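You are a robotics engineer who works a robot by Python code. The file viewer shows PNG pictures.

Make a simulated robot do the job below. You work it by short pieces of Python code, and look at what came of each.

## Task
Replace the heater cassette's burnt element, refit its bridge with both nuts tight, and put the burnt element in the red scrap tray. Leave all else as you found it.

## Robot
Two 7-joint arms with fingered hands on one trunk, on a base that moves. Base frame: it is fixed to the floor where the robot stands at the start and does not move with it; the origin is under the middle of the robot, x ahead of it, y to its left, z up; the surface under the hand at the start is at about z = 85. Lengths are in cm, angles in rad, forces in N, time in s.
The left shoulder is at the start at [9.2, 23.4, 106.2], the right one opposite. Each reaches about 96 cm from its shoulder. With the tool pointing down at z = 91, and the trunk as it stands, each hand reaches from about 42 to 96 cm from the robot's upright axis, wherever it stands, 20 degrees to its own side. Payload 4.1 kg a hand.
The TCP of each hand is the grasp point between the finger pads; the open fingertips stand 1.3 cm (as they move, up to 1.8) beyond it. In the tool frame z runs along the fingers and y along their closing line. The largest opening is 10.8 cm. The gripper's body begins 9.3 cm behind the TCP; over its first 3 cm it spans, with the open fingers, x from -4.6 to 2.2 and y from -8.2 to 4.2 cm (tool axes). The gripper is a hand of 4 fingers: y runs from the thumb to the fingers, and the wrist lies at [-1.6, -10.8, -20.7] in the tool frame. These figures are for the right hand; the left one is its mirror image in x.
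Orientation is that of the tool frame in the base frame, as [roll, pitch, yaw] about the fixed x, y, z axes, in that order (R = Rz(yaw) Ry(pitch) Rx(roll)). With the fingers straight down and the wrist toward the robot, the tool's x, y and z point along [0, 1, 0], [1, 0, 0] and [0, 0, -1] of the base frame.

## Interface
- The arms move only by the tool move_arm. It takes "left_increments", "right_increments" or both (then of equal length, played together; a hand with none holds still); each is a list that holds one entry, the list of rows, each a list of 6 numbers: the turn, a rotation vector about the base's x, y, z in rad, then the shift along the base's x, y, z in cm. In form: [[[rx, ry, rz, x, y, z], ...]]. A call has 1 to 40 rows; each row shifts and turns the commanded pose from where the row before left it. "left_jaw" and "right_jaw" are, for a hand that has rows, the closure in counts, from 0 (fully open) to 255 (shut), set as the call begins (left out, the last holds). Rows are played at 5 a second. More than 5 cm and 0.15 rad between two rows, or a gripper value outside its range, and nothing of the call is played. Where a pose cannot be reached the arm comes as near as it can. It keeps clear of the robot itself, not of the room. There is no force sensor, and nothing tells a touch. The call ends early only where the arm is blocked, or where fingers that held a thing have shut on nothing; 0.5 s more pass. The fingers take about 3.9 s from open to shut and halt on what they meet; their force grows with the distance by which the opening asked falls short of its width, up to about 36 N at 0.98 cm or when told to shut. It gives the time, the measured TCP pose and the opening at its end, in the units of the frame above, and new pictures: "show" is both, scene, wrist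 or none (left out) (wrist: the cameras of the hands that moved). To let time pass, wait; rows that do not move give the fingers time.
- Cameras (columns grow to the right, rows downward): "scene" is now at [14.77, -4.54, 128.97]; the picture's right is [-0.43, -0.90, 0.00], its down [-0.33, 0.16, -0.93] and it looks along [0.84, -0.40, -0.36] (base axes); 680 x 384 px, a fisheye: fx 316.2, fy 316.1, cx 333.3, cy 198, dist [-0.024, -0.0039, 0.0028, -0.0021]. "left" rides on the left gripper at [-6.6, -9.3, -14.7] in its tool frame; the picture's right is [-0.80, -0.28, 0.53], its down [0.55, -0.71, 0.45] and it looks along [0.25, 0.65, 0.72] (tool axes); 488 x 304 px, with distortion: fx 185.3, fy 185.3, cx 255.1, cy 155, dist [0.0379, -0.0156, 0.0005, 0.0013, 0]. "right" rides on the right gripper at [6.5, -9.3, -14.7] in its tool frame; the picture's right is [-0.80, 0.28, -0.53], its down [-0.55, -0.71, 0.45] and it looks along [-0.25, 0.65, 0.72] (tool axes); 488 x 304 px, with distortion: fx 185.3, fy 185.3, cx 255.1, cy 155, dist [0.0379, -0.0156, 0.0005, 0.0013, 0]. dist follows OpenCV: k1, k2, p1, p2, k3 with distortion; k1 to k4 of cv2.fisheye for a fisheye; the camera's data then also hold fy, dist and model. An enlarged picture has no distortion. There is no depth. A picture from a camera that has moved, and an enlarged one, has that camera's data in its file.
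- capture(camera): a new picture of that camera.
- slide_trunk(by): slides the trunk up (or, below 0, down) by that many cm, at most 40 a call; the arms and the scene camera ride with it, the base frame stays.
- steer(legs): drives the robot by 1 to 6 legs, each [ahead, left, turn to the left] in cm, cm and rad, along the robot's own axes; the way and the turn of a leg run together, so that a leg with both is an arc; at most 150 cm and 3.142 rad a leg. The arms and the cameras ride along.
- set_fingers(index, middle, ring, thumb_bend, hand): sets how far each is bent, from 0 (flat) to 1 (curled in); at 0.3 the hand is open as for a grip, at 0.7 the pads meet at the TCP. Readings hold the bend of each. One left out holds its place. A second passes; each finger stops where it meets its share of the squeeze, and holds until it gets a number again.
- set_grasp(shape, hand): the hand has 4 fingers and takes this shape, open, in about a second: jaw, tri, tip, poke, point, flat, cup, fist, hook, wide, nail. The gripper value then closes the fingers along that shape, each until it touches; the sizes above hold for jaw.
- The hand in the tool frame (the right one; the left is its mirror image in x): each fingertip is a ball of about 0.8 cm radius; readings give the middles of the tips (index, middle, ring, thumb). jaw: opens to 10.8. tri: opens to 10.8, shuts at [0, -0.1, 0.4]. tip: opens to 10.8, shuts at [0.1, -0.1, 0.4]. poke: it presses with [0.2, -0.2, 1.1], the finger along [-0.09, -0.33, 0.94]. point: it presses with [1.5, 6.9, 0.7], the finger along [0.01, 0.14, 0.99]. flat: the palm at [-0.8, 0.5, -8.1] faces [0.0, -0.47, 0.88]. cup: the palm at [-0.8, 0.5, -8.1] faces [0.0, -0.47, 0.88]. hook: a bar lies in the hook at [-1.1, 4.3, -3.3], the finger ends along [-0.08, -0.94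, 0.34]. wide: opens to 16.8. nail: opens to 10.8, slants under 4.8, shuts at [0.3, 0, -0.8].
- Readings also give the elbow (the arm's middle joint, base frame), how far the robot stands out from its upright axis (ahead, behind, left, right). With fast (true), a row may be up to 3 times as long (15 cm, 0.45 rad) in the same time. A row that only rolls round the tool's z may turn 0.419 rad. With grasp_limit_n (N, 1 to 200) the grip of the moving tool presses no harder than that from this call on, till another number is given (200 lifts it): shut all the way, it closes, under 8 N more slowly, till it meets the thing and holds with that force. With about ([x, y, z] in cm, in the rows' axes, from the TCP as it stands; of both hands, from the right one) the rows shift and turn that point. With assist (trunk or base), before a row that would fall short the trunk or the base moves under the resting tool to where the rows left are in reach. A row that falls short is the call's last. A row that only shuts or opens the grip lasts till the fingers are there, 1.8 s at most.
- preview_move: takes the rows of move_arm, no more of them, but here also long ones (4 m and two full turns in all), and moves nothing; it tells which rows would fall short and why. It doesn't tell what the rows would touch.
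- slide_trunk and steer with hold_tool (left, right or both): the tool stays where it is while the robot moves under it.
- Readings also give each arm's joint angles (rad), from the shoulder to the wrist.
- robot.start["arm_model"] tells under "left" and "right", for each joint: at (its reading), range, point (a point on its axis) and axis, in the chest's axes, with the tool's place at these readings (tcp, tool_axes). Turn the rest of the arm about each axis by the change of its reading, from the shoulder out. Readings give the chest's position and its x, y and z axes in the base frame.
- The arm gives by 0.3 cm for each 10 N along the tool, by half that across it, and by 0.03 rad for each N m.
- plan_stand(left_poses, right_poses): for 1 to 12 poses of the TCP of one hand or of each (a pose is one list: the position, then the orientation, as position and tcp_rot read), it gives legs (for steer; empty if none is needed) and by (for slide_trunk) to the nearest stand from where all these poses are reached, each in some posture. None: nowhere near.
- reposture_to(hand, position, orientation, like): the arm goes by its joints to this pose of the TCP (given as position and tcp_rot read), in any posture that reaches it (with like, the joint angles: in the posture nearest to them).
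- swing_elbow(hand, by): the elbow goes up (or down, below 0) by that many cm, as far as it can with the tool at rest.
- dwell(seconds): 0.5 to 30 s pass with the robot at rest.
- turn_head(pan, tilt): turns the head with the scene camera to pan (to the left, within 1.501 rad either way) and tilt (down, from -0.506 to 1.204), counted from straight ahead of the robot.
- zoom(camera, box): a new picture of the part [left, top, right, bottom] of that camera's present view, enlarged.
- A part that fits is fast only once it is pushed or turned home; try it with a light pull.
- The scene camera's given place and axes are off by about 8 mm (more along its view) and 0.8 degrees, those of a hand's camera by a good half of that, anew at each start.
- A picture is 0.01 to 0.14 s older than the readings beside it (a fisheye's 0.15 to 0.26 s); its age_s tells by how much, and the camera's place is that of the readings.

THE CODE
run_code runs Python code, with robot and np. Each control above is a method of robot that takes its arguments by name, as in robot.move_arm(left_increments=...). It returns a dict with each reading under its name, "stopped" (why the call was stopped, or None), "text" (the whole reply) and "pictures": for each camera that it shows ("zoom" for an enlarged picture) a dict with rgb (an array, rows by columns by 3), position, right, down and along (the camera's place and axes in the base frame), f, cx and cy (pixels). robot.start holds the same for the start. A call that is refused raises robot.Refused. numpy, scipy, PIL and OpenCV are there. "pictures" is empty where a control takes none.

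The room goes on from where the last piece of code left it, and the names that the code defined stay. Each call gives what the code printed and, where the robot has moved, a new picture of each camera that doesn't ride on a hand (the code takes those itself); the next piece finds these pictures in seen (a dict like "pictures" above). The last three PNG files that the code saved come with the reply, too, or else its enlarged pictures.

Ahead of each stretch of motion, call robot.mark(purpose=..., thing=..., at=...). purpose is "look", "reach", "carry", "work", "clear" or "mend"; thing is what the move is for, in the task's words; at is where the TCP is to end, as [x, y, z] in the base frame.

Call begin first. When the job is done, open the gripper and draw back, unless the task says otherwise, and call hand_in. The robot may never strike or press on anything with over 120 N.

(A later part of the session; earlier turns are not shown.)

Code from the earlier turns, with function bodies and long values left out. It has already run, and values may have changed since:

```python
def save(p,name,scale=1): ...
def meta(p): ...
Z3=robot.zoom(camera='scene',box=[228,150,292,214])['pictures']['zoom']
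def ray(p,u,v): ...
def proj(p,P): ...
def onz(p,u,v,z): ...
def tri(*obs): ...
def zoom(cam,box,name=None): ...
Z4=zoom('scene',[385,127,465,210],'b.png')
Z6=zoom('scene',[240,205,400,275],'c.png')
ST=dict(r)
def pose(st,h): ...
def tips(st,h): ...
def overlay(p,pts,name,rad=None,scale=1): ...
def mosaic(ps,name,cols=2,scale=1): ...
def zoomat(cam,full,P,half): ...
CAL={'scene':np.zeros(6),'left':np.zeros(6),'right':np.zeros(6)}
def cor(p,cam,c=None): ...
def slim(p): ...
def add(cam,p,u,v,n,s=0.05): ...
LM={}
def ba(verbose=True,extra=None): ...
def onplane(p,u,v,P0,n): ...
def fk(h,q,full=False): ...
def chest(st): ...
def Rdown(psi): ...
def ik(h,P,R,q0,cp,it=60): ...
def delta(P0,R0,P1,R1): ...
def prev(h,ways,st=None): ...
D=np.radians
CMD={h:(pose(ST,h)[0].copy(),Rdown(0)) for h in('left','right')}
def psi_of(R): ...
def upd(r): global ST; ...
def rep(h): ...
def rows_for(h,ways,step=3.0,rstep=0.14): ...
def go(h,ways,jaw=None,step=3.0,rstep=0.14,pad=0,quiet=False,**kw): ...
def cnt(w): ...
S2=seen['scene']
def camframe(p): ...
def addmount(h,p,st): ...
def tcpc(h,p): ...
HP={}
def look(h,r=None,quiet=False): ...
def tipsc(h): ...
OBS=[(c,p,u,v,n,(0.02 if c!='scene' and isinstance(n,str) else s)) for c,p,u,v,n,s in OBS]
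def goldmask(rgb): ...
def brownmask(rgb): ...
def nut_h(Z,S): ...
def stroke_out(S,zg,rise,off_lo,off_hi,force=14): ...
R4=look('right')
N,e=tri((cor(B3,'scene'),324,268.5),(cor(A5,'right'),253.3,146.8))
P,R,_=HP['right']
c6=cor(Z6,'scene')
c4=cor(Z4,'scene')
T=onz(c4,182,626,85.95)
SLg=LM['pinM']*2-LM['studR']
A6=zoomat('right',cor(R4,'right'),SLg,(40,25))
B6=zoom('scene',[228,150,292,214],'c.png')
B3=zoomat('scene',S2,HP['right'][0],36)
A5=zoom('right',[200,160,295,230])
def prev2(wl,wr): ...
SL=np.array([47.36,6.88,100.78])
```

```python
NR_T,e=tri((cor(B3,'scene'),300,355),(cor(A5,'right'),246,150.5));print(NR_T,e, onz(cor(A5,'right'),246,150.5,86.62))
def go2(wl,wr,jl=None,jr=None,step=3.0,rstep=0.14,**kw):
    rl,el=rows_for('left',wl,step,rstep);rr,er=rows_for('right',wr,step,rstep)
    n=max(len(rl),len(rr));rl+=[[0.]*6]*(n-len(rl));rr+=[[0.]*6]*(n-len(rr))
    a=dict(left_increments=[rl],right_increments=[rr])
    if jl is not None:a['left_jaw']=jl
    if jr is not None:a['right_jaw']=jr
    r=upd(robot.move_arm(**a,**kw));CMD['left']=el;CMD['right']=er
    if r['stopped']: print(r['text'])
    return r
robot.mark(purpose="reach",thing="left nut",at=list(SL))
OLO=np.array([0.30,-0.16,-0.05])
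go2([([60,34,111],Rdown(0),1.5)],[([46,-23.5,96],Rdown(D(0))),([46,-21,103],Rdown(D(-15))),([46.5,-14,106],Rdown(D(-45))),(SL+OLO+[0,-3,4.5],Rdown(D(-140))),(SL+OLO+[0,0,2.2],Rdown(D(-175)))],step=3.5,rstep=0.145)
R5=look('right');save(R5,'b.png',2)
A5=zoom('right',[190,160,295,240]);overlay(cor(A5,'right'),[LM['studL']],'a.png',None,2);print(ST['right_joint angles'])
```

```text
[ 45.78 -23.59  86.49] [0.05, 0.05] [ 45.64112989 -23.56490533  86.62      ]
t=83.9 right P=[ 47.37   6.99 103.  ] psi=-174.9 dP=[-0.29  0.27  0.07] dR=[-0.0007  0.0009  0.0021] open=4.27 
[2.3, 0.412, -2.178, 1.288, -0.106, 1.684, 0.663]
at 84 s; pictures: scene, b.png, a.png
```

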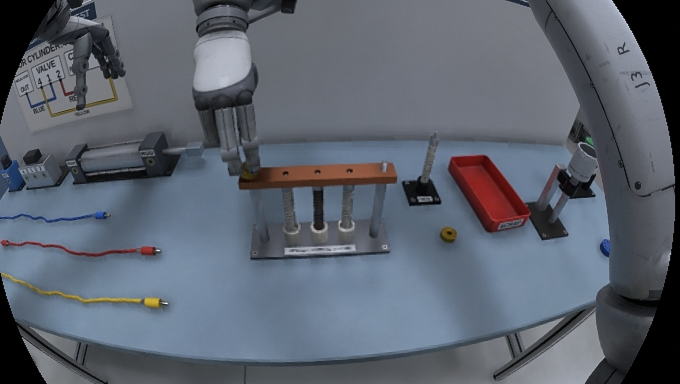

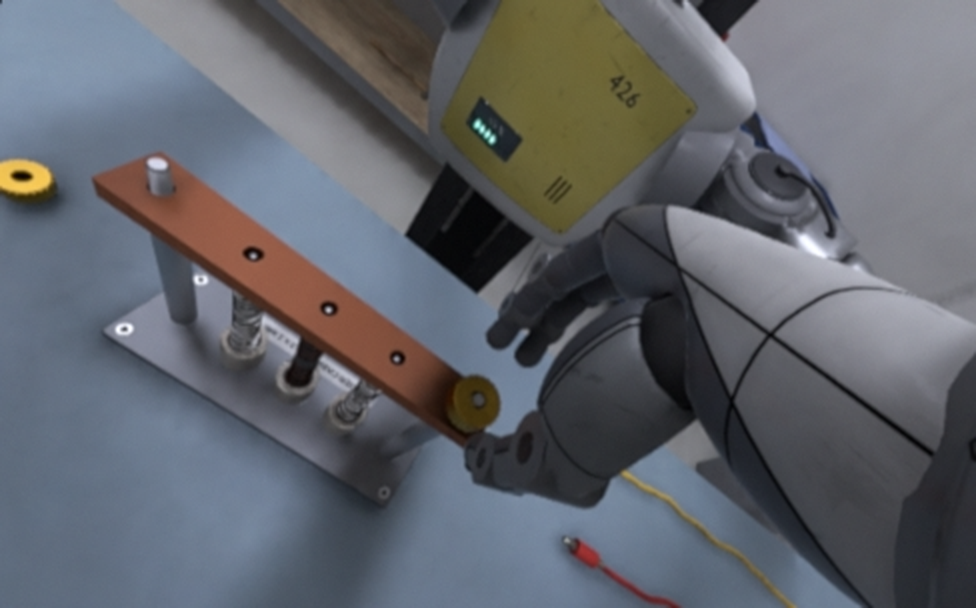

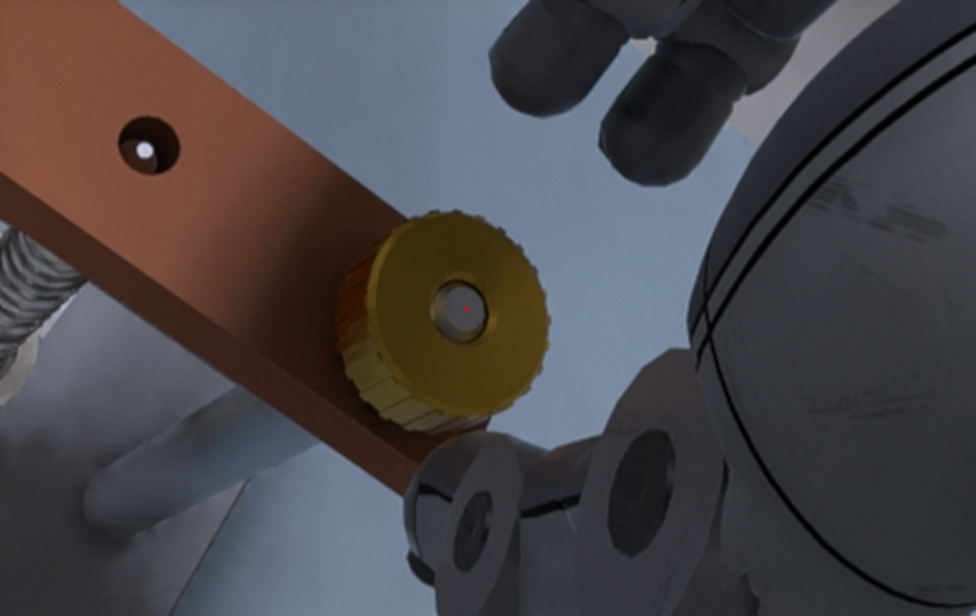

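```python
add('right',A5,231.7,155,'studL',0.02);add('right',A5,72.3,74.8,'pinL',0.02);add('scene',B6,553.5,288,'pinL')
V1=zoom('right',[35,65,145,180]);V2=zoom('right',[100,145,200,222]);V3=zoom('right',[155,220,235,270]);V4=zoom('right',[0,60,95,120])
mosaic([V1,V2,V3,V4],'b.png')
SL=np.array([47.37,6.86,100.78]);OLO=np.array([0.29,-0.24,-0.05]);OHI=np.array([0.2,-0.14,0.0]);A_LO,A_HI=-175,58
go('right',[(SL+OLO+[0,0,-0.06],Rdown(D(A_LO)),0.9)],quiet=True);look('right')
go('right',[],jaw=cnt(1.4),grasp_limit_n=25,pad=1,quiet=True);look('right')
A1=zoom('right',[205,160,295,220])
robot.mark(purpose="work",thing="left nut",at=list(SL))
go('right',[(SL+OLO+[0,0,-0.04],Rdown(D(-150))),],rstep=0.145,quiet=True) if False else None
rows1,e1=rows_for('right',[(SL+OLO+[0,0,-0.04],Rdown(D(-151)))],rstep=0.145);keep=CMD['right'];CMD['right']=e1
rows2,e2=rows_for('right',[(SL+(OLO+OHI)/2+[0,0,0.02],Rdown(D(-50))),(SL+OHI+[0,0,0.08],Rdown(D(A_HI)))],rstep=0.33)
r=upd(robot.move_arm(right_increments=[rows1+rows2]));CMD['right']=e2;look('right');print(ST['right_joint angles'])
A2=zoom('right',[205,160,295,220]);mosaic([A1,A2],'a.png')
BOXL=[215,130,285,200]
B3=zoom('scene',BOXL,'c.png');print(nut_h(B6,SL),nut_h(Z3,SL),nut_h(B3,SL))
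```

```text
t=84.9 right P=[ 47.36   6.98 100.64] psi=-174.9 dP=[-0.3   0.36 -0.03] dR=[-0.0027  0.0011  0.0009] open=4.27 
t=86.4 right P=[ 47.42   7.   100.62] psi=-174.9 dP=[-0.24  0.38 -0.05] dR=[-0.002   0.0006  0.0013] open=2.18 
t=89.9 right P=[ 47.32   6.92 100.79] psi=58.0 dP=[-0.25  0.2  -0.07] dR=[-0.0045 -0.0086  0.0007] open=2.0 
[1.997, 0.869, -1.487, 1.906, -1.384, 0.857, -2.632]
(np.float64(100.788), np.float64(98.19), np.float64(2.598)) (np.float64(100.677), np.float64(98.078), np.float64(2.598)) (np.float64(100.881), np.float64(98.195), np.float64(2.686))
at 90 s; pictures: scene, b.png, a.png, c.png
```

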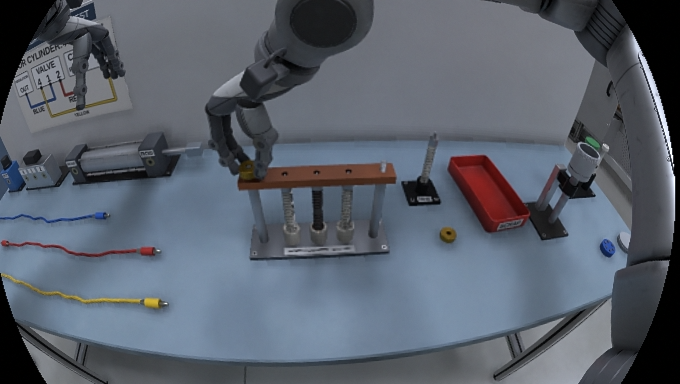

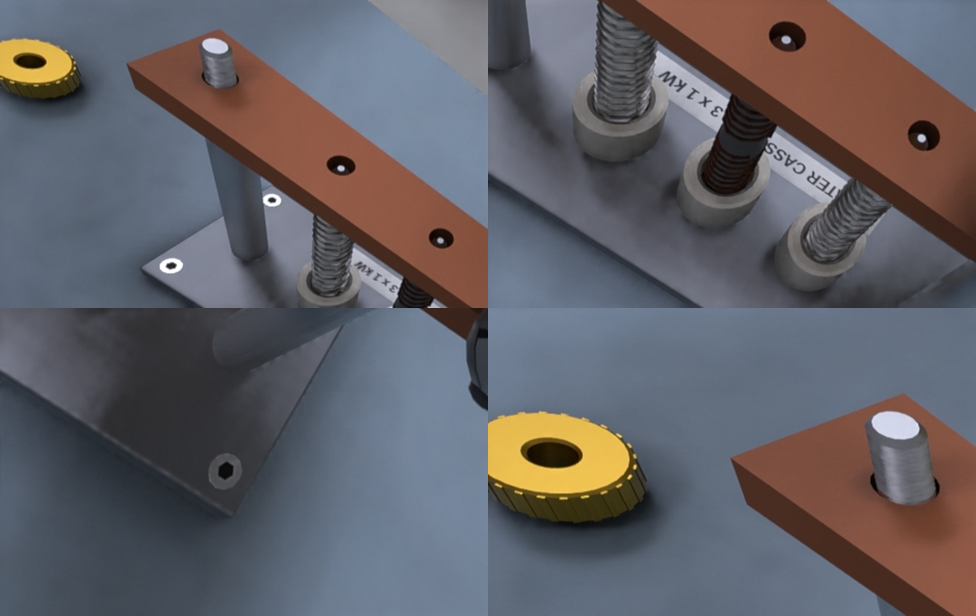

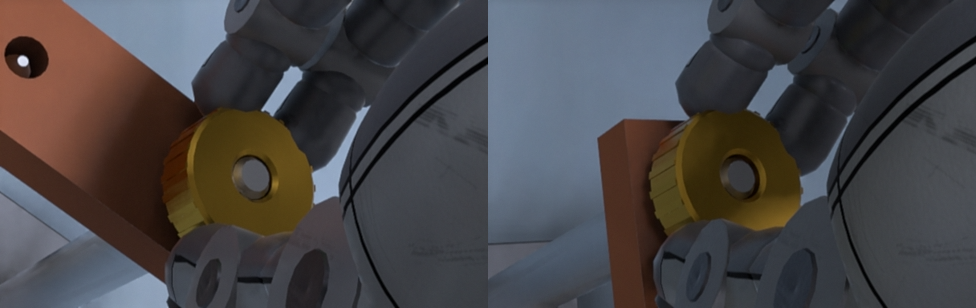

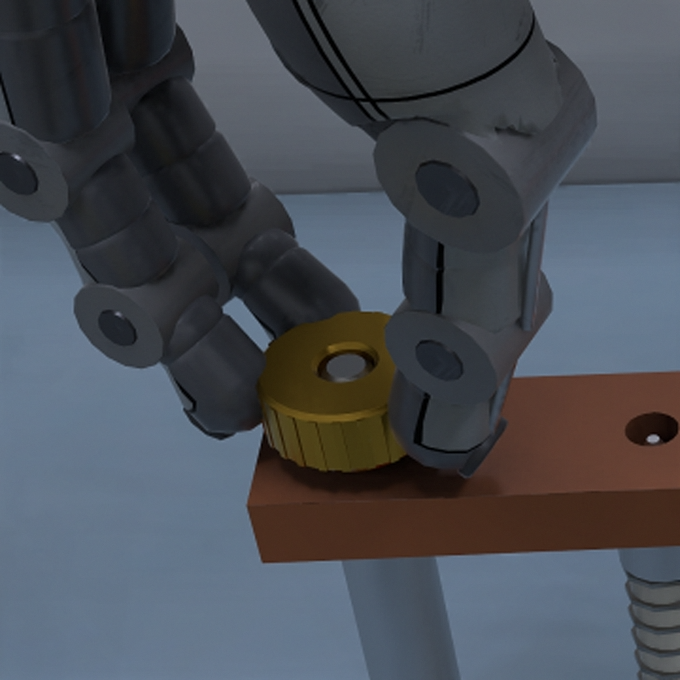

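```python
OLO=np.array([0.30,-0.32,0.03]);OHI=np.array([0.22,-0.2,0.04]);A_LO,A_HI=-184,65
H0=2.598;hs=[2.686];pics=[];hp=[]
for k in range(6):
    stroke_out(SL,100.64+hs[-1]-H0,0.1 if k<3 else 0.28,OLO,OHI)
    B3=zoom('scene',BOXL);h=nut_h(B3,SL);pics.append(B3);hp.append(zoom('right',[205,160,295,220]))
    hs.append(h[2]);print('height',h,round(hs[-1]-hs[-2],3))
    if ST['stopped'] or abs(hs[-1]-hs[-2]-0.086)>0.055 or k==4: break
mosaic(pics,'c.png',cols=3,scale=0.6);mosaic(hp,'a.png')
```

```text
t=94.3 right P=[ 47.34   6.76 100.72] psi=175.9 dP=[-0.33  0.22 -0.03] dR=[-0.0075 -0.0002 -0.0013] open=3.93 
t=95.6 right P=[ 47.35   6.61 100.75] psi=176.1 dP=[-0.32  0.07 -0.  ] dR=[-0.0039  0.0026  0.0014] open=1.95 
t=99.1 right P=[ 47.28   7.03 100.8 ] psi=64.9 dP=[-0.31  0.37 -0.07] dR=[-0.0028 -0.0003 -0.0012] open=1.8 
height (np.float64(100.934), np.float64(98.183), np.float64(2.751)) 0.065
t=103.6 right P=[ 47.33   6.8  100.86] psi=176.2 dP=[-0.34  0.26  0.04] dR=[-0.0091 -0.0015  0.0038] open=3.98 
t=105.1 right P=[ 47.38   6.91 100.95] psi=176.1 dP=[-0.29  0.37  0.13] dR=[-0.0014 -0.0005  0.0018] open=2.06 
t=108.6 right P=[ 47.32   7.09 100.96] psi=65.0 dP=[-0.27  0.43  0.03] dR=[-0.0026  0.0005  0.0003] open=2.07 
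height (np.float64(101.019), np.float64(98.17), np.float64(2.849)) 0.098
t=112.9 right P=[ 47.28   6.76 100.98] psi=176.0 dP=[-0.39  0.22  0.06] dR=[-0.0052  0.0023 -0.0004] open=4.04 
t=114.2 right P=[ 47.44   6.66 101.07] psi=176.2 dP=[-0.23  0.12  0.15] dR=[-0.      0.0022  0.0029] open=2.37 
t=117.5 right P=[ 47.34   6.91 101.09] psi=65.1 dP=[-0.25  0.25  0.06] dR=[-0.0015 -0.0008  0.0022] open=2.26 
height (np.float64(101.103), np.float64(98.176), np.float64(2.927)) 0.078
t=122.0 right P=[ 47.34   6.85 101.  ] psi=176.0 dP=[-0.33  0.31 -0.  ] dR=[-0.0048  0.0001  0.0003] open=4.07 
t=123.5 right P=[ 47.37   6.95 101.14] psi=176.2 dP=[-0.3   0.41  0.14] dR=[0.0013 0.0047 0.0033] open=2.49 
t=126.9 right P=[ 47.16   7.04 101.29] psi=65.3 dP=[-0.43  0.38  0.  ] dR=[ 0.0031 -0.0054  0.0053] open=2.18 
height (np.float64(101.159), np.float64(98.143), np.float64(3.016)) 0.089
t=131.2 right P=[ 47.26   7.01 101.11] psi=176.2 dP=[-0.41  0.47  0.02] dR=[-0.0048 -0.0015  0.0032] open=3.97 
t=132.5 right P=[ 47.36   6.89 101.18] psi=176.2 dP=[-0.31  0.35  0.09] dR=[-0.0017 -0.0025  0.0033] open=2.36 
t=135.8 right P=[ 47.22   7.15 101.41] psi=65.2 dP=[-0.37  0.49  0.03] dR=[-0.     -0.0047  0.0035] open=2.32 
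height (np.float64(101.264), np.float64(98.175), np.float64(3.089)) 0.073
at 136 s; pictures: scene, c.png, a.png
```

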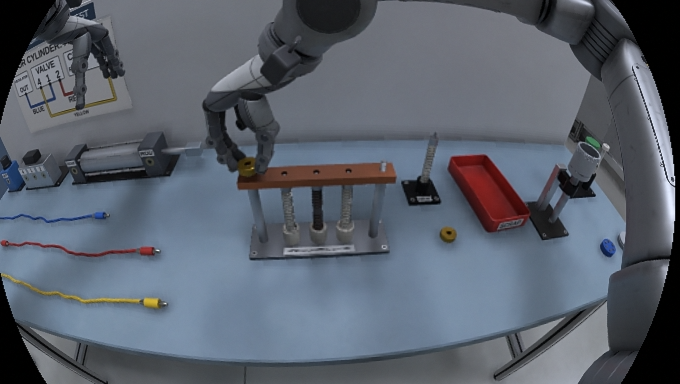

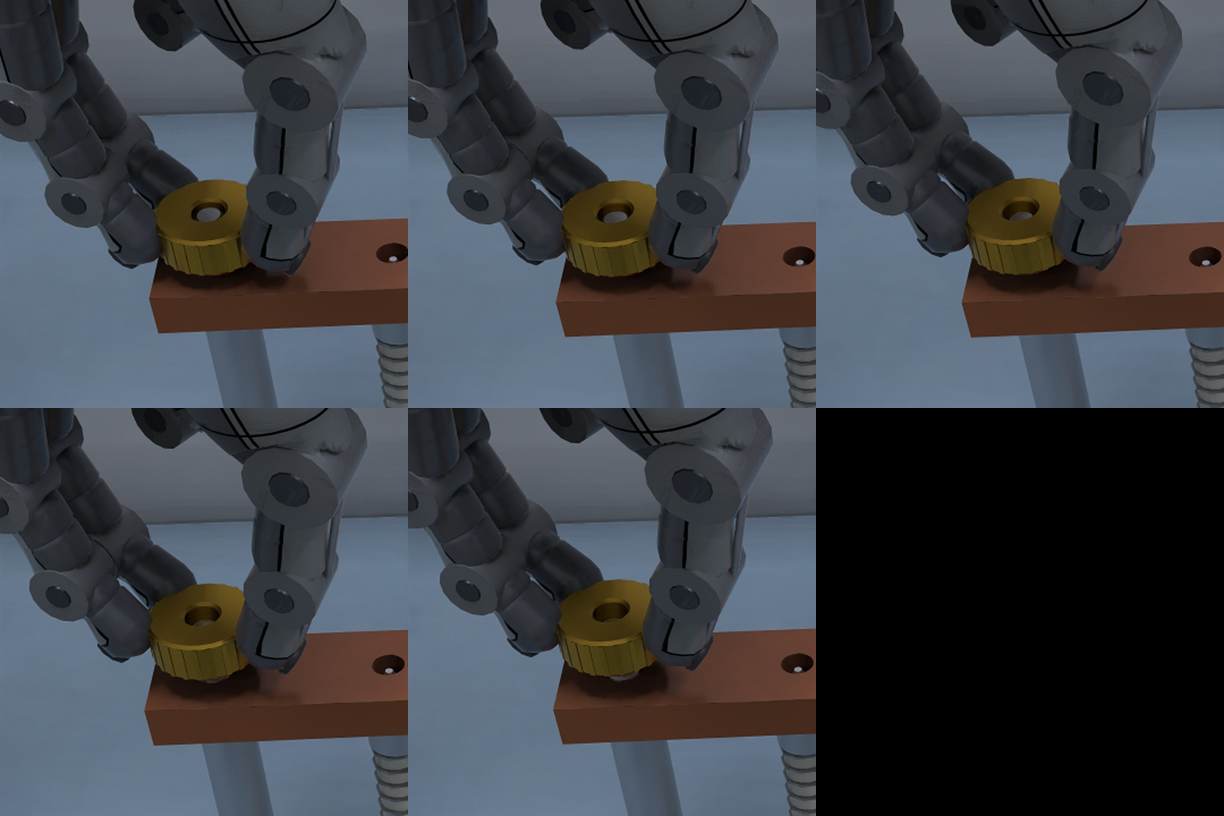

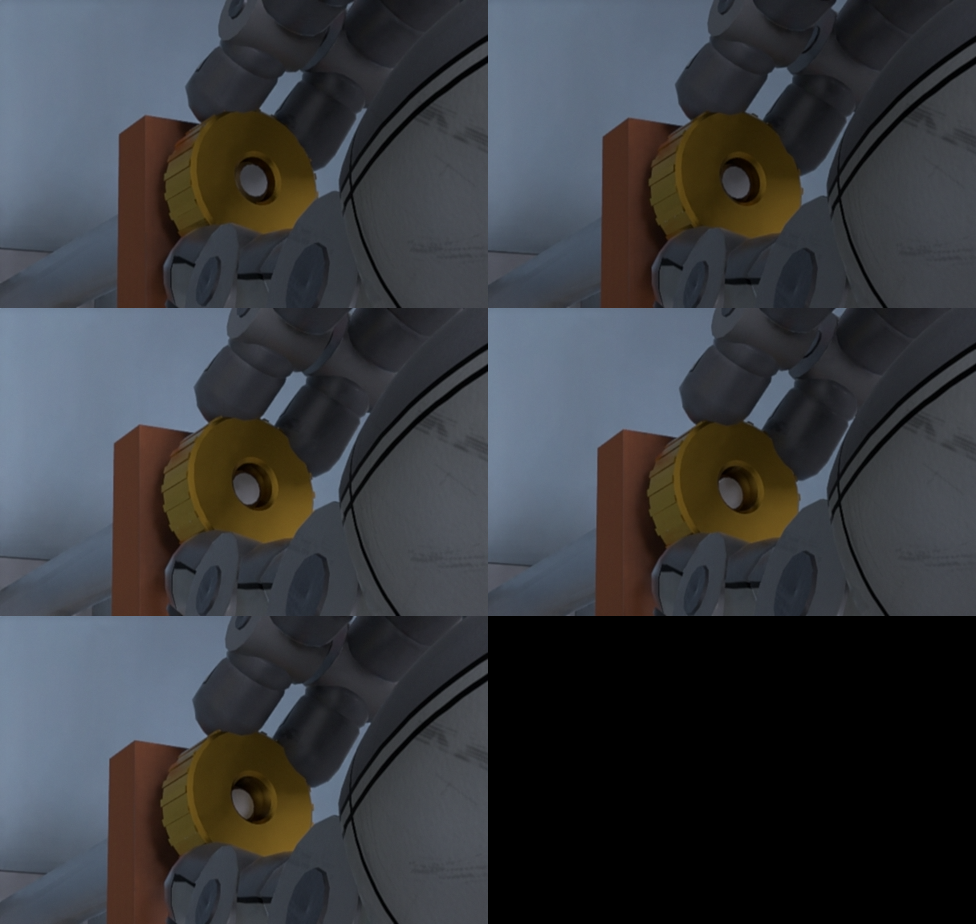

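```python
OLO=np.array([0.38,-0.38,0.0]);OHI=np.array([0.36,-0.42,0.0]);A_LO,A_HI=-110,50
stroke_out(SL,100.62+hs[-1]-H0,0.28,OLO,OHI)
B3=zoom('scene',BOXL,'c.png');print(nut_h(B3,SL));save(zoom('right',[205,160,295,220]),'a.png',2)
```

```text
t=139.6 right P=[ 47.34   6.82 101.18] psi=-109.8 dP=[-0.41  0.34  0.07] dR=[-0.0018  0.0001  0.0029] open=3.72 
t=140.9 right P=[ 47.34   6.9  101.15] psi=-109.8 dP=[-0.41  0.42  0.04] dR=[-0.0042  0.0003  0.0035] open=1.96 
t=143.4 right P=[ 47.36   7.02 101.56] psi=50.7 dP=[-0.37  0.58  0.17] dR=[-0.007  -0.0071  0.0118] open=1.88 
(np.float64(101.698), np.float64(98.197), np.float64(3.501))
at 143 s; pictures: scene, c.png, a.png
```

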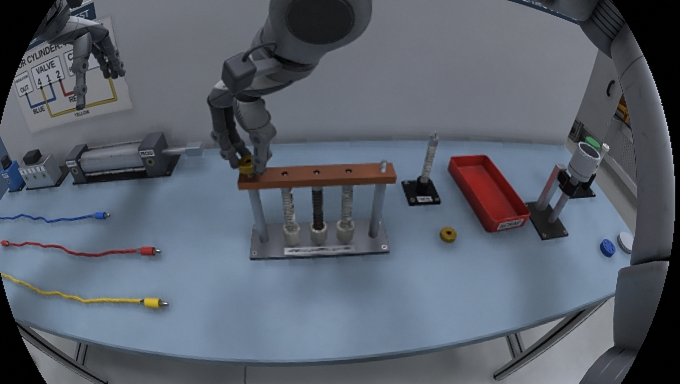

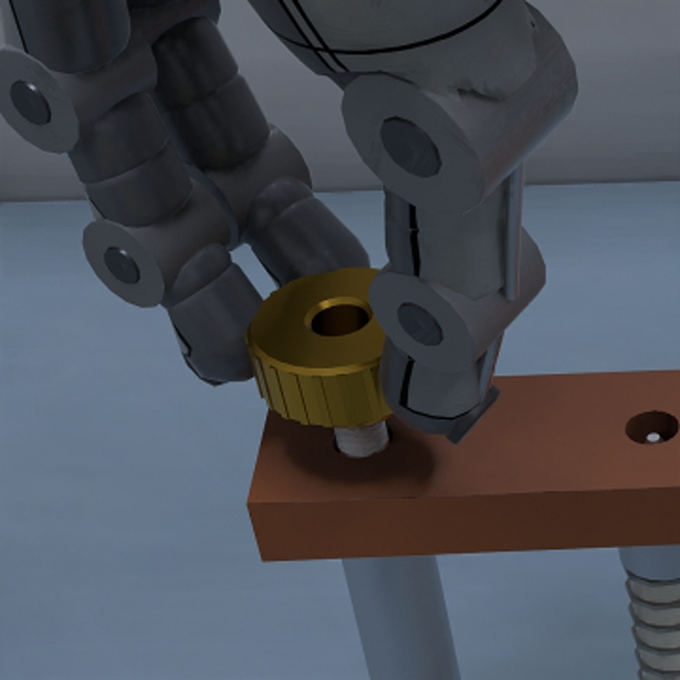

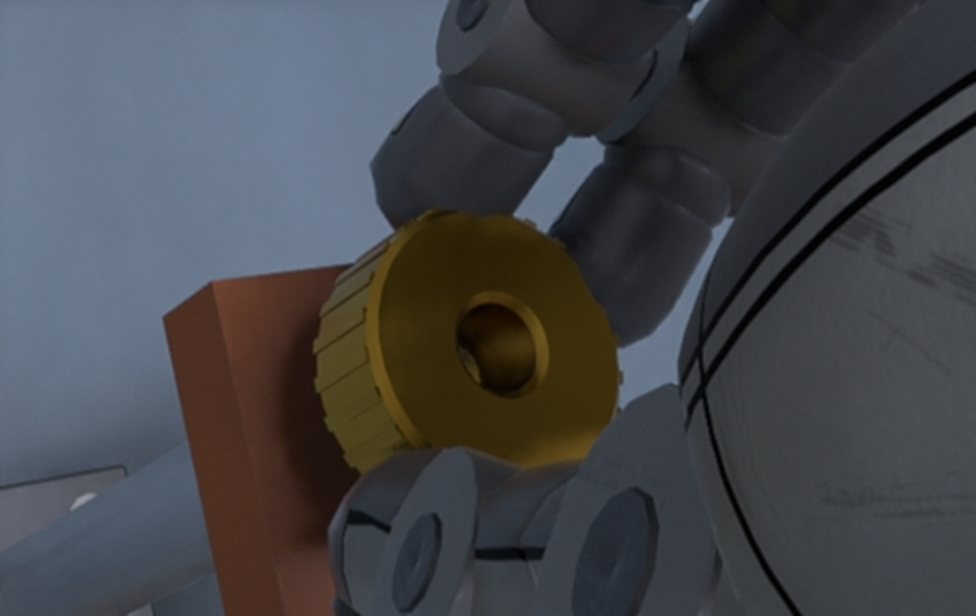

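```python
robot.mark(purpose="carry",thing="left nut",at=[45.7,-18.3,86.6])
P,R=CMD['right']
Pl,Rl=CMD['left']
go2([(Pl,Rl)]*7+[([51,12,108],Rdown(D(10)),2.6)],
    [(P+[0,-0.1,1.0],R,0.5),(P+[0,-0.5,3.2],R,2.4),([47,-10,105],Rdown(D(28))),([46.2,-17.5,104],Rdown(D(16))),([46,-18.9,100],Rdown(D(10))),([46,-18.9,89.5],Rdown(D(10))),([46,-18.9,87.2],Rdown(D(10)),1.2)],jl=cnt(5.2),step=3.9)
look('right');L1=look('left');save(L1,'b.png',2)
B3=zoomat('scene',S2,HP['right'][0],36);save(B3,'c.png')
A5=zoom('right',[200,160,295,230]);save(A5,'a.png',2)
```

```text
t=148.3 right P=[ 45.77 -18.25  87.27] psi=10.4 dP=[-0.23  0.65  0.07] dR=[0.0044 0.0025 0.0064] open=1.85 
t=148.3 left P=[ 50.96  12.33 108.26] psi=10.2 dP=[-0.04  0.33  0.26] dR=[0.0019 0.0019 0.0038] open=5.2
at 148 s; pictures: scene, b.png, c.png, a.png
```

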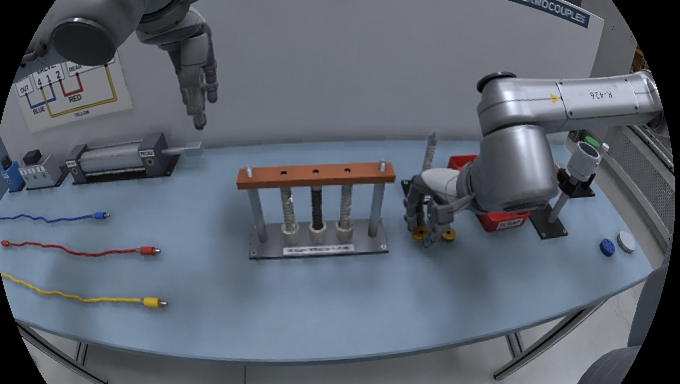

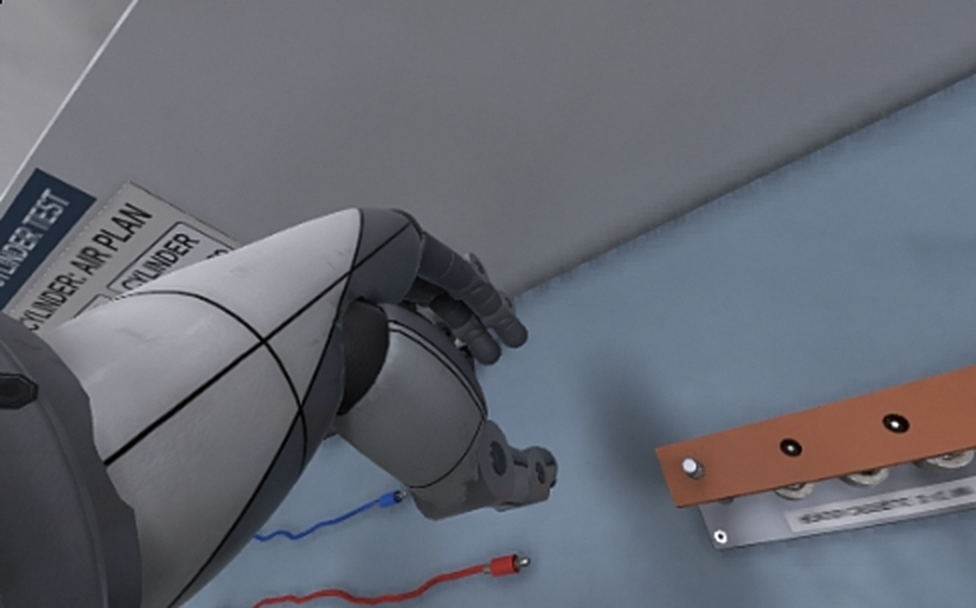

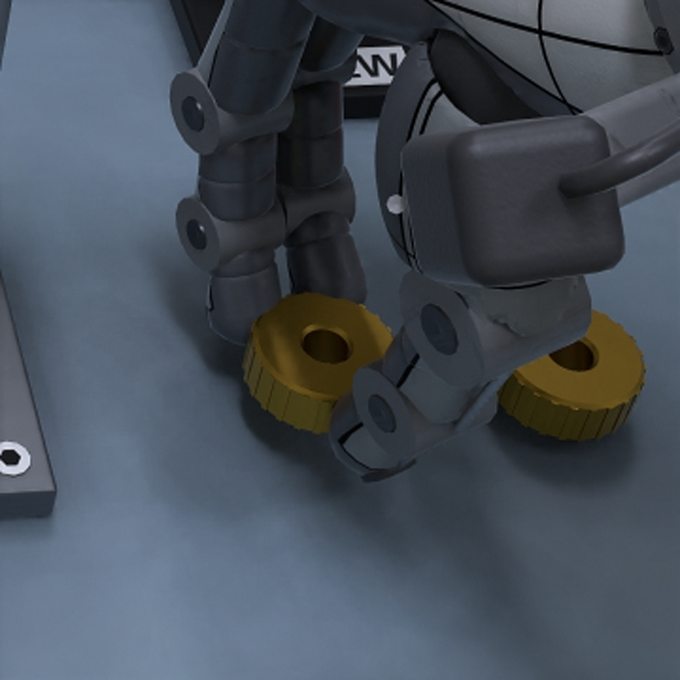

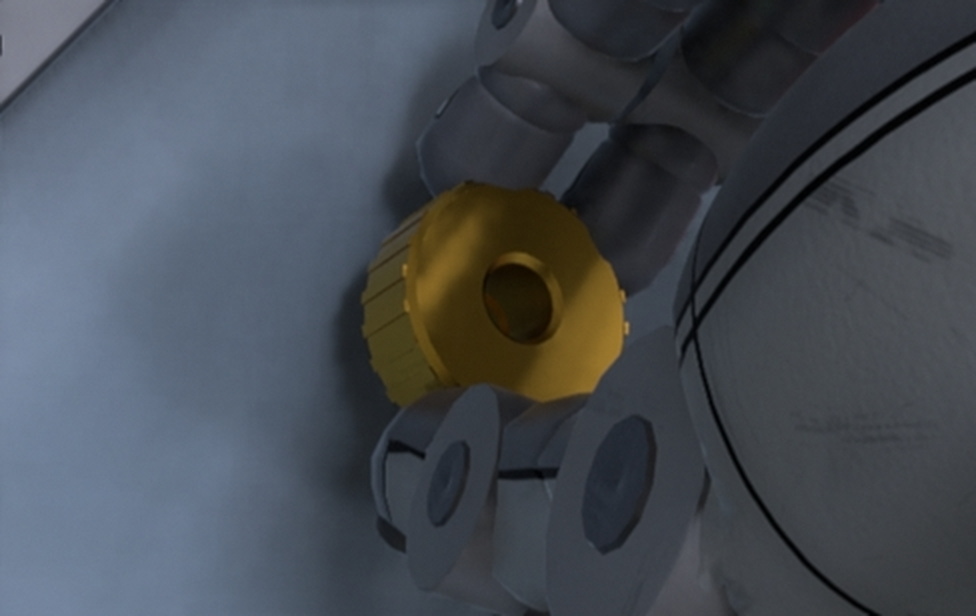

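```python
P,R=CMD['right']
go('right',[(P+[0,0,-0.63],R,0.32)],quiet=True);look('right')
robot.mark(purpose="clear",thing="left nut",at=[46,-18.3,92])
go('right',[],jaw=cnt(4.3),pad=1,quiet=True);look('right')
B3=zoomat('scene',S2,HP['right'][0],36);save(B3,'c.png')
A5=zoom('right',[200,160,295,230])
look('left')
W1=zoom('left',[320,205,410,262]);W2=zoom('left',[408,185,488,235]);W3=zoom('left',[335,240,415,290])
mosaic([W1,W2,W3,A5],'a.png')
```

```text
t=149.2 right P=[ 45.67 -18.51  86.77] psi=10.2 dP=[-0.33  0.39  0.2 ] dR=[0.0042 0.0032 0.004 ] open=1.82 
t=150.7 right P=[ 45.6  -18.44  86.54] psi=10.3 dP=[-0.4   0.46 -0.03] dR=[0.0048 0.0023 0.0045] open=4.11 
t=150.7 left P=[ 50.97  12.28 108.29] psi=10.2 dP=[-0.03  0.28  0.29] dR=[0.002  0.0021 0.0037] open=5.2
at 151 s; pictures: scene, c.png, a.png
```

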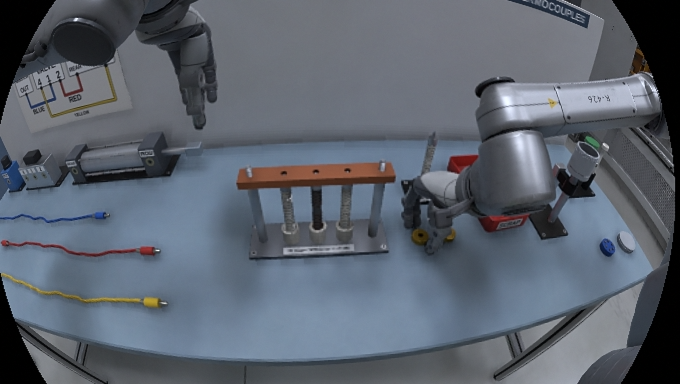

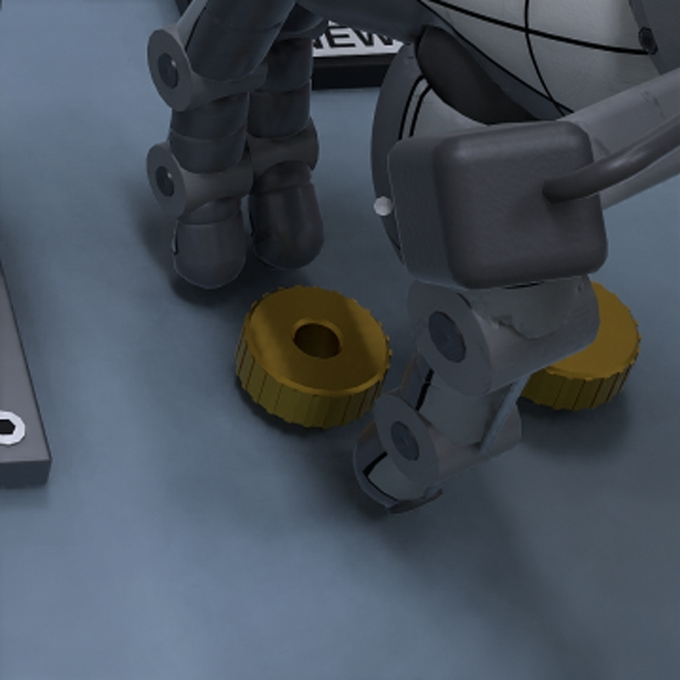

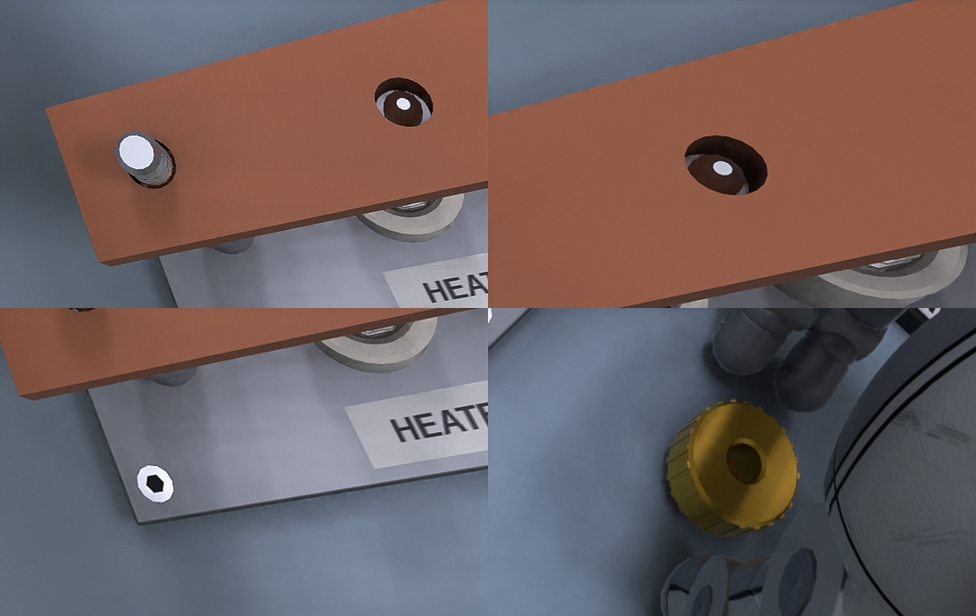

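```python
NL_T,e=tri((cor(B3,'scene'),317.5,337.5),(cor(A5,'right'),747-488,461-308));print(NL_T,e,onz(cor(A5,'right'),747-488,461-308,86.6))
add('left',W1,136,152,'studL',0.02);add('left',W1,403.5,103.5,'pinL',0.03);add('left',W2,722.5-488,168,'pinM',0.03)
add('left',W3,155,483.5-308,'cFL',0.02);add('scene',Z6,65,396,'cFL')
add('right',V1,171,266,'cBR',0.02);add('right',V1,272,200,'cFR',0.02);add('right',V4,895.5-488,425.5-308,'studR',0.02);add('right',V3,225.5,471-308,'cBL',0.02)
add('right',V2,786-488,40,'pinM',0.02);add('right',V1,341,167,'pinR',0.02)
flat=lambda P:[(P['cFL'][2]-P['cFR'][2])/0.03,(P['cBL'][2]-P['cBR'][2])/0.03,(P['studL'][2]-P['studR'][2])/0.03]
ba(False,flat);print({k:np.round(v,2).tolist() for k,v in LM.items()});print(CAL)
BC=(LM['studL']+LM['studR'])/2;dd=LM['studL']-LM['studR'];BPSI=np.arctan2(-dd[0],dd[1]);print(BC,np.degrees(BPSI))
GB=np.array([BC[0],BC[1]-0.4,99.02])
robot.mark(purpose="reach",thing="bridge",at=list(GB))
P,R=CMD['right'];oL=CMD['left'][0]-HP['left'][0]
go2([([48.5,3,106],Rdown(D(3)),2.4),(GB+oL+[0,0,3.0],Rdown(BPSI),1.6)],[(P+[0,0,4],R,2),([45,-24,103],Rdown(0),3.2)])
L2=look('left');look('right');save(L2,'b.png',2);print(ST['left_fingertips'],ST['left_joint angles'])
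B3=zoom('scene',[230,110,400,260],'c.png')
```

```text
[ 44.89 -18.03  87.57] [0.07, 0.07] [ 45.47997865 -18.38214865  86.6       ]
{'cBL': [50.1, 8.28, 85.95], 'cBR': [49.89, -12.07, 85.95], 'nFL': [54.68, -19.49, 85.99], 'nFR': [54.64, -24.27, 85.99], 'ntip': [57.05, -21.93, 99.04], 'brFR': [45.69, -12.21, 99.24], 'cFR': [44.51, -12.0, 85.96], 'nBL': [59.45, -19.53, 86.01], 'pinM': [47.3, -1.88, 99.06], 'pinR': [47.26, -6.07, 99.11], 'studR': [47.21, -10.64, 100.75], 'nBR': [59.41, -24.29, 86.04], 'brFL': [45.9, 8.46, 99.35], 'studL': [47.4, 6.89, 100.78], 'cFL': [44.77, 8.44, 85.95], 'pinL': [47.36, 2.3, 99.12]}
{'scene': array([-0.03597556, -0.108054  ,  0.56369084,  0.00181188,  0.0009511 ,
       -0.01196915]), 'left': array([-0.20774733, -0.38940087,  0.41150741, -0.00042628,  0.00268918,
       -0.00490781]), 'right': array([ 0.15001673, -0.22054271,  0.47224526, -0.00476072,  0.0091662 ,
       -0.00946035])}
[ 47.3067885   -1.87541982 100.76929256] -0.6408360468069131
t=153.1 left P=[ 47.09  -2.53 101.81] psi=-0.8 dP=[-0.25  0.03  0.08] dR=[-0.0012  0.0067 -0.0027] open=5.2 
t=153.1 right P=[ 44.72 -23.64 103.19] psi=0.5 dP=[-0.28  0.36  0.19] dR=[ 0.0002 -0.0022  0.0089] open=4.11 
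[[-0.78, 3.4, 0.4], [1.12, 3.37, 0.43], [2.69, 3.46, 0.0], [0.3, -3.43, 0.3]] [1.843, 0.74, -1.169, 2.372, 1.405, -1.738, 1.993]
at 153 s; pictures: scene, b.png, c.png
```

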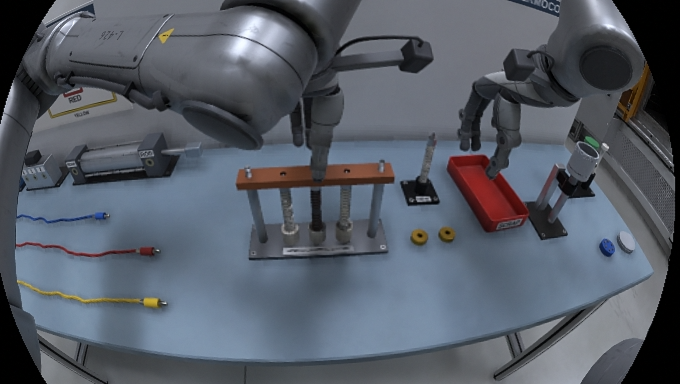

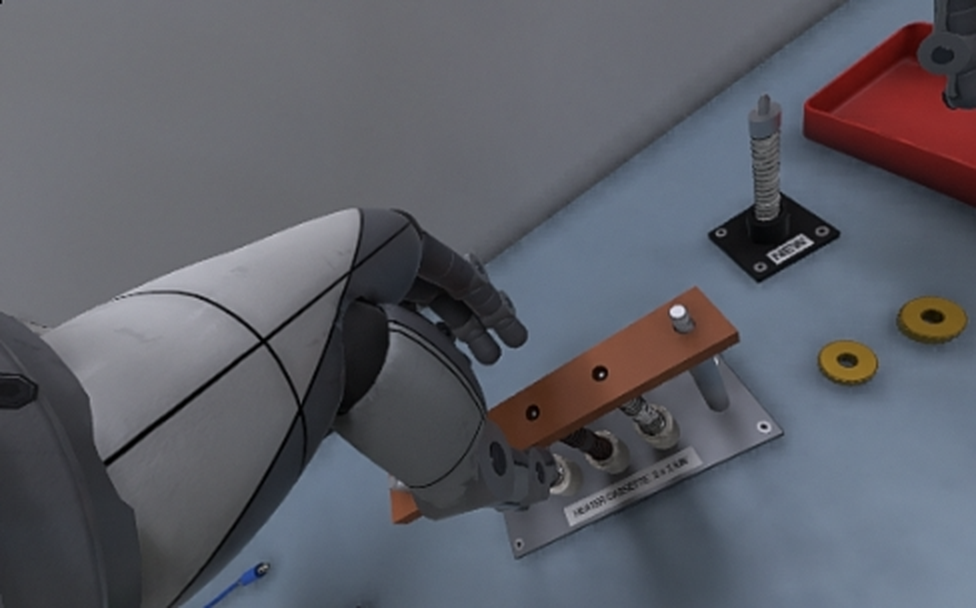

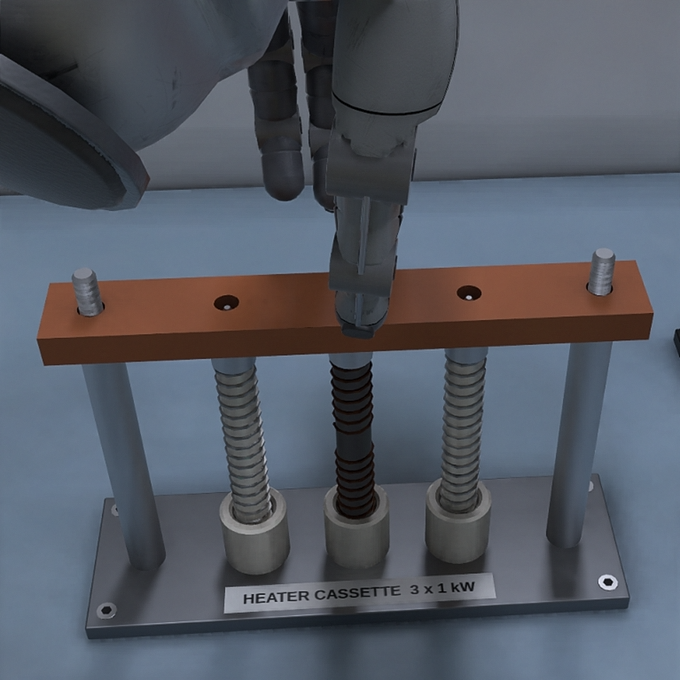

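```python
W1=zoom('left',[305,132,400,225]);W2=zoom('left',[340,40,430,145]);W3=zoom('left',[245,175,325,225]);W4=zoom('left',[400,140,488,196]);W5=zoom('left',[230,240,310,290])
mosaic([W1,W2,W3,W4,W5],'a.png')
for p,ns in ((W1,['studR','cFR']),(W2,['nFL','nFR','nBL','ntip']),(W3,['pinM','pinR']),(W5,['cFL'])):
    print([(n,np.round(proj(cor(p,'left'),LM[n]),1)) for n in ns])
B7=zoom('scene',[400,205,464,269],'c.png')
```

```text
[('studR', array([187.1,  71.9])), ('cFR', array([332.9, 261.4]))]
[('nFL', array([226.4, 269.1])), ('nFR', array([313.7, 216.6])), ('nBL', array([170. , 219.2])), ('ntip', array([224.6,  17.5]))]
[('pinM', array([118.4, 185.5])), ('pinR', array([319.5,  64.2]))]
[('cFL', array([169.4, 188.9]))]
at 153 s; pictures: a.png, c.png
```

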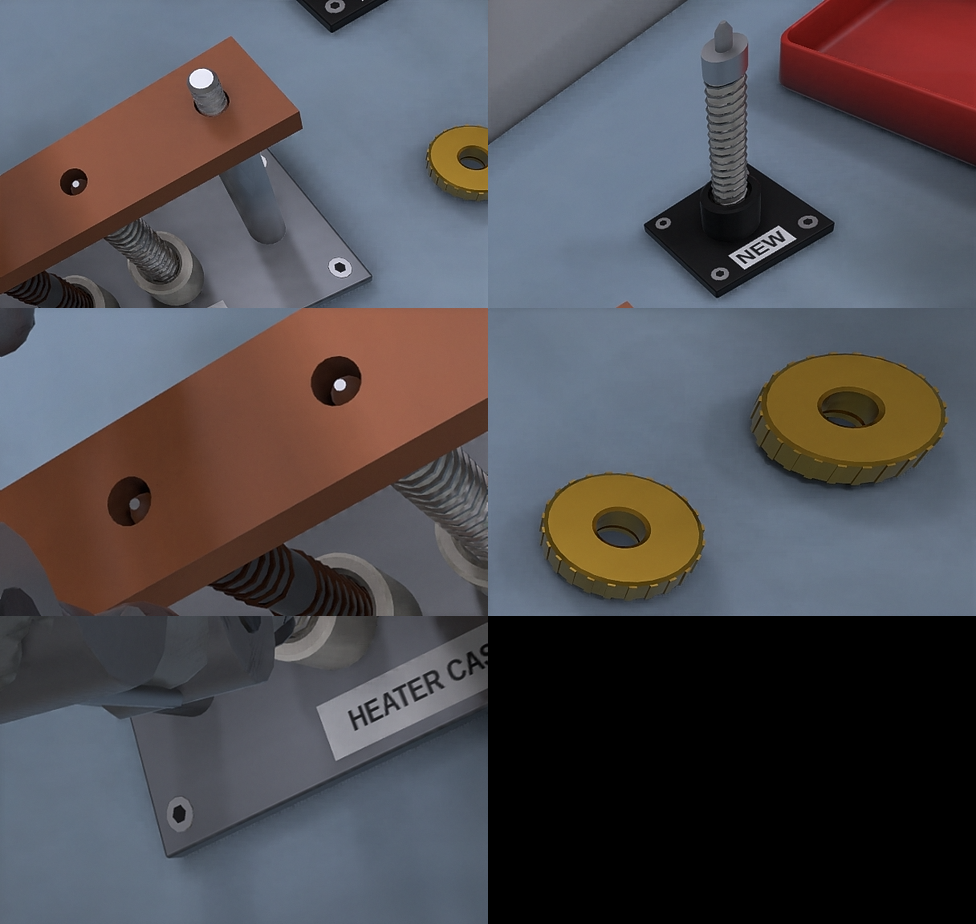

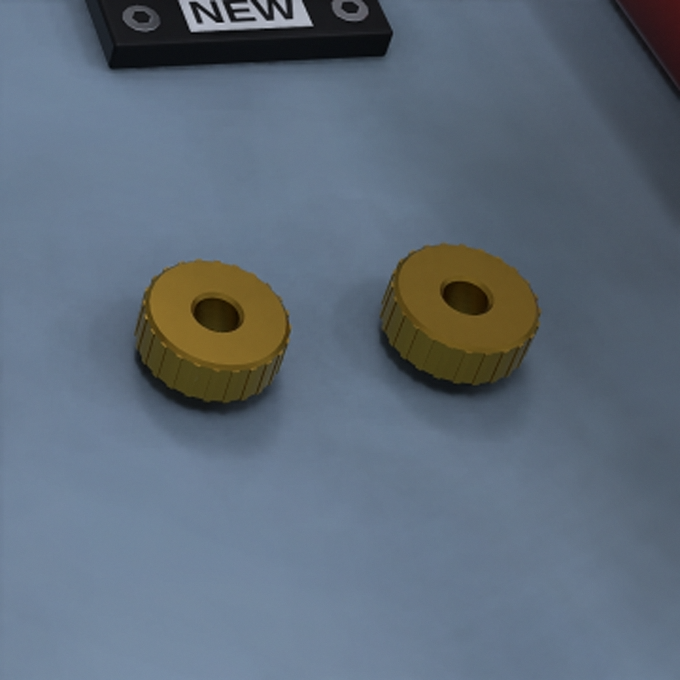

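```python
n0=len(OBS)
add('left',W1,202.5,78.5,'studR',0.02);add('left',W1,340,267.5,'cFR',0.02)
for n,(u,v) in dict(nFL=(720,273.5),nFR=(808,221.5),nBL=(663.5,223),ntip=(724,21.5)).items(): add('left',W2,u-488,v,n,0.03)
add('left',W3,134.5,504-308,'pinM',0.03);add('left',W3,340,384.5-308,'pinR',0.03);add('left',W5,179.5,814-616,'cFL',0.02)
add('left',W4,621.5-488,527.5-308,'nutL',0.03);add('left',W4,851-488,408-308,'nutR',0.03);add('scene',B7,217.5,312.5,'nutL');add('scene',B7,467,296,'nutR');add('right',A5,747-488,461-308,'nutL',0.03)
ba(True,flat);print(W1['age_s'])
```

```text
scene [-2.400e-02 -1.684e-01  4.039e-01 -1.400e-03  1.000e-04 -1.110e-02] [0.065 0.094 0.061 0.002 0.001 0.001]
left [-0.548  -0.6133  0.3329 -0.0045  0.0038 -0.0063] [0.049 0.047 0.06  0.001 0.002 0.001]
right [ 0.1284 -0.2282  0.5119 -0.0066  0.0093 -0.0093] [0.033 0.032 0.04  0.001 0.001 0.001]
brFL [45.97  8.55 99.2 ] [0.04 0.07 0.09]
brFR [ 45.67 -12.21  99.18] [0.02 0.01 0.06]
cBL [50.12  8.3  85.86] [0.02 0.02 0.07]
cBR [ 49.87 -12.06  85.85] [0.01 0.01 0.06]
cFL [44.73  8.62 85.77] [0.05 0.03 0.07]
cFR [ 44.46 -12.    85.78] [0.02 0.01 0.06]
nBL [ 59.45 -19.57  85.82] [0.02 0.02 0.07]
nBR [ 59.41 -24.31  85.92] [0.02 0.02 0.07]
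nFL [ 54.67 -19.51  85.84] [0.01 0.01 0.06]
nFR [ 54.61 -24.3   85.83] [0.01 0.02 0.07]
ntip [ 57.03 -21.95  98.96] [0.01 0.02 0.06]
nutL [ 45.6  -18.44  86.42] [0.05 0.04 0.12]
nutR [ 45.6  -23.47  86.51] [0.06 0.07 0.15]
pinL [47.41  2.34 99.13] [0.03 0.02 0.07]
pinM [47.3  -1.86 99.01] [0.01 0.01 0.06]
pinR [47.25 -6.06 99.04] [0.01 0.01 0.06]
studL [ 47.46   6.96 100.69] [0.02 0.03 0.06]
studR [ 47.18 -10.66 100.67] [0.01 0.01 0.06]
[('s', 'tip', 0.27), ('s', 'tip', 0.23), ('s', 'tip', 0.09), ('s', 'tip', 0.11), ('s', 'tip', 0.16), ('s', 'tip', 0.19), ('s', 'tip', 0.17), ('s', 'tip', 0.34), ('r', 'tip', 0.06), ('r', 'tip', 0.17), ('r', 'tip', 0.12), ('l', 'tip', 0.44), ('l', 'tip', 0.31), ('l', 'tip', 0.41), ('r', 'tip', 0.15), ('l', 'tip', 0.16), ('r', 'nFL', 0.02), ('s', 'nFL', 0.08), ('r', 'nFR', 0.06), ('s', 'nFR', 0.1), ('r', 'ntip', 0.06), ('s', 'ntip', 0.05), ('r', 'cBR', 0.0), ('s', 'cBR', 0.13), ('l', 'cBL', 0.01), ('s', 'cBL', 0.17), ('r', 'studR', 0.04), ('s', 'studR', 0.05), ('s', 'studR', 0.03), ('r', 'cFR', 0.02), ('s', 'cFR', 0.06), ('s', 'cFR', 0.09), ('r', 'brFR', 0.01), ('s', 'brFR', 0.04), ('s', 'brFR', 0.04), ('r', 'pinM', 0.03), ('s', 'pinM', 0.01), ('r', 'pinR', 0.04), ('s', 'pinR', 0.03), ('s', 'pinR', 0.1), ('r', 'nFL', 0.02), ('s', 'nFL', 0.02), ('r', 'nFR', 0.04), ('s', 'nFR', 0.04), ('r', 'nBL', 0.02), ('s', 'nBL', 0.06), ('s', 'nBL', 0.06), ('r', 'ntip', 0.02), ('s', 'ntip', 0.05), ('s', 'tip', 0.08), ('s', 'tip', 0.03), ('r', 'studR', 0.02), ('s', 'studR', 0.03), ('s', 'studR', 0.05), ('r', 'cBR', 0.02), ('s', 'cFR', 0.08), ('s', 'brFR', 0.08), ('r', 'pinR', 0.01), ('r', 'pinM', 0.05), ('s', 'pinR', 0.02), ('s', 'pinM', 0.02), ('r', 'nFL', 0.02), ('r', 'nFR', 0.02), ('r', 'nBL', 0.01), ('r', 'nBR', 0.03), ('r', 'nBR', 0.03), ('r', 'ntip',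 0.01), ('s', 'nFL', 0.03), ('s', 'nFR', 0.06), ('s', 'nBL', 0.06), ('s', 'tip', 0.25), ('s', 'tip', 0.25), ('s', 'tip', 0.29), ('r', 'tip', 0.22), ('r', 'tip', 0.15), ('r', 'tip', 0.15), ('r', 'nFL', 0.02), ('r', 'nFR', 0.02), ('r', 'nBL', 0.02), ('r', 'nBR', 0.01), ('r', 'ntip', 0.03), ('r', 'cBR', 0.02), ('r', 'cFR', 0.01), ('r', 'pinM', 0.02), ('r', 'studR', 0.03), ('r', 'brFR', 0.01), ('r', 'pinR', 0.08), ('r', 'studL', 0.02), ('s', 'studL', 0.05), ('s', 'studL', 0.06), ('r', 'brFL', 0.01), ('s', 'brFL', 0.05), ('r', 'studL', 0.1), ('r', 'pinL', 0.04), ('s', 'pinL', 0.08), ('l', 'studL', 0.15), ('l', 'pinL', 0.12), ('l', 'pinM', 0.17), ('l', 'cFL', 0.1), ('s', 'cFL', 0.12), ('r', 'cBR', 0.06), ('r', 'cFR', 0.06), ('r', 'studR', 0.03), ('r', 'cBL', 0.01), ('r', 'pinM', 0.01), ('r', 'pinR', 0.01), ('l', 'studR', 0.09), ('l', 'cFR', 0.06), ('l', 'nFL', 0.02), ('l', 'nFR', 0.03), ('l', 'nBL', 0.01), ('l', 'ntip', 0.1), ('l', 'pinM', 0.05), ('l', 'pinR', 0.04), ('l', 'cFL', 0.11), ('l', 'nutL', 0.01), ('l', 'nutR', 0.0), ('s', 'nutL', 0.07), ('s', 'nutR', 0.01), ('r', 'nutL', 0.03)]
0.029
at 153 s; pictures: none, as the robot has not moved
```

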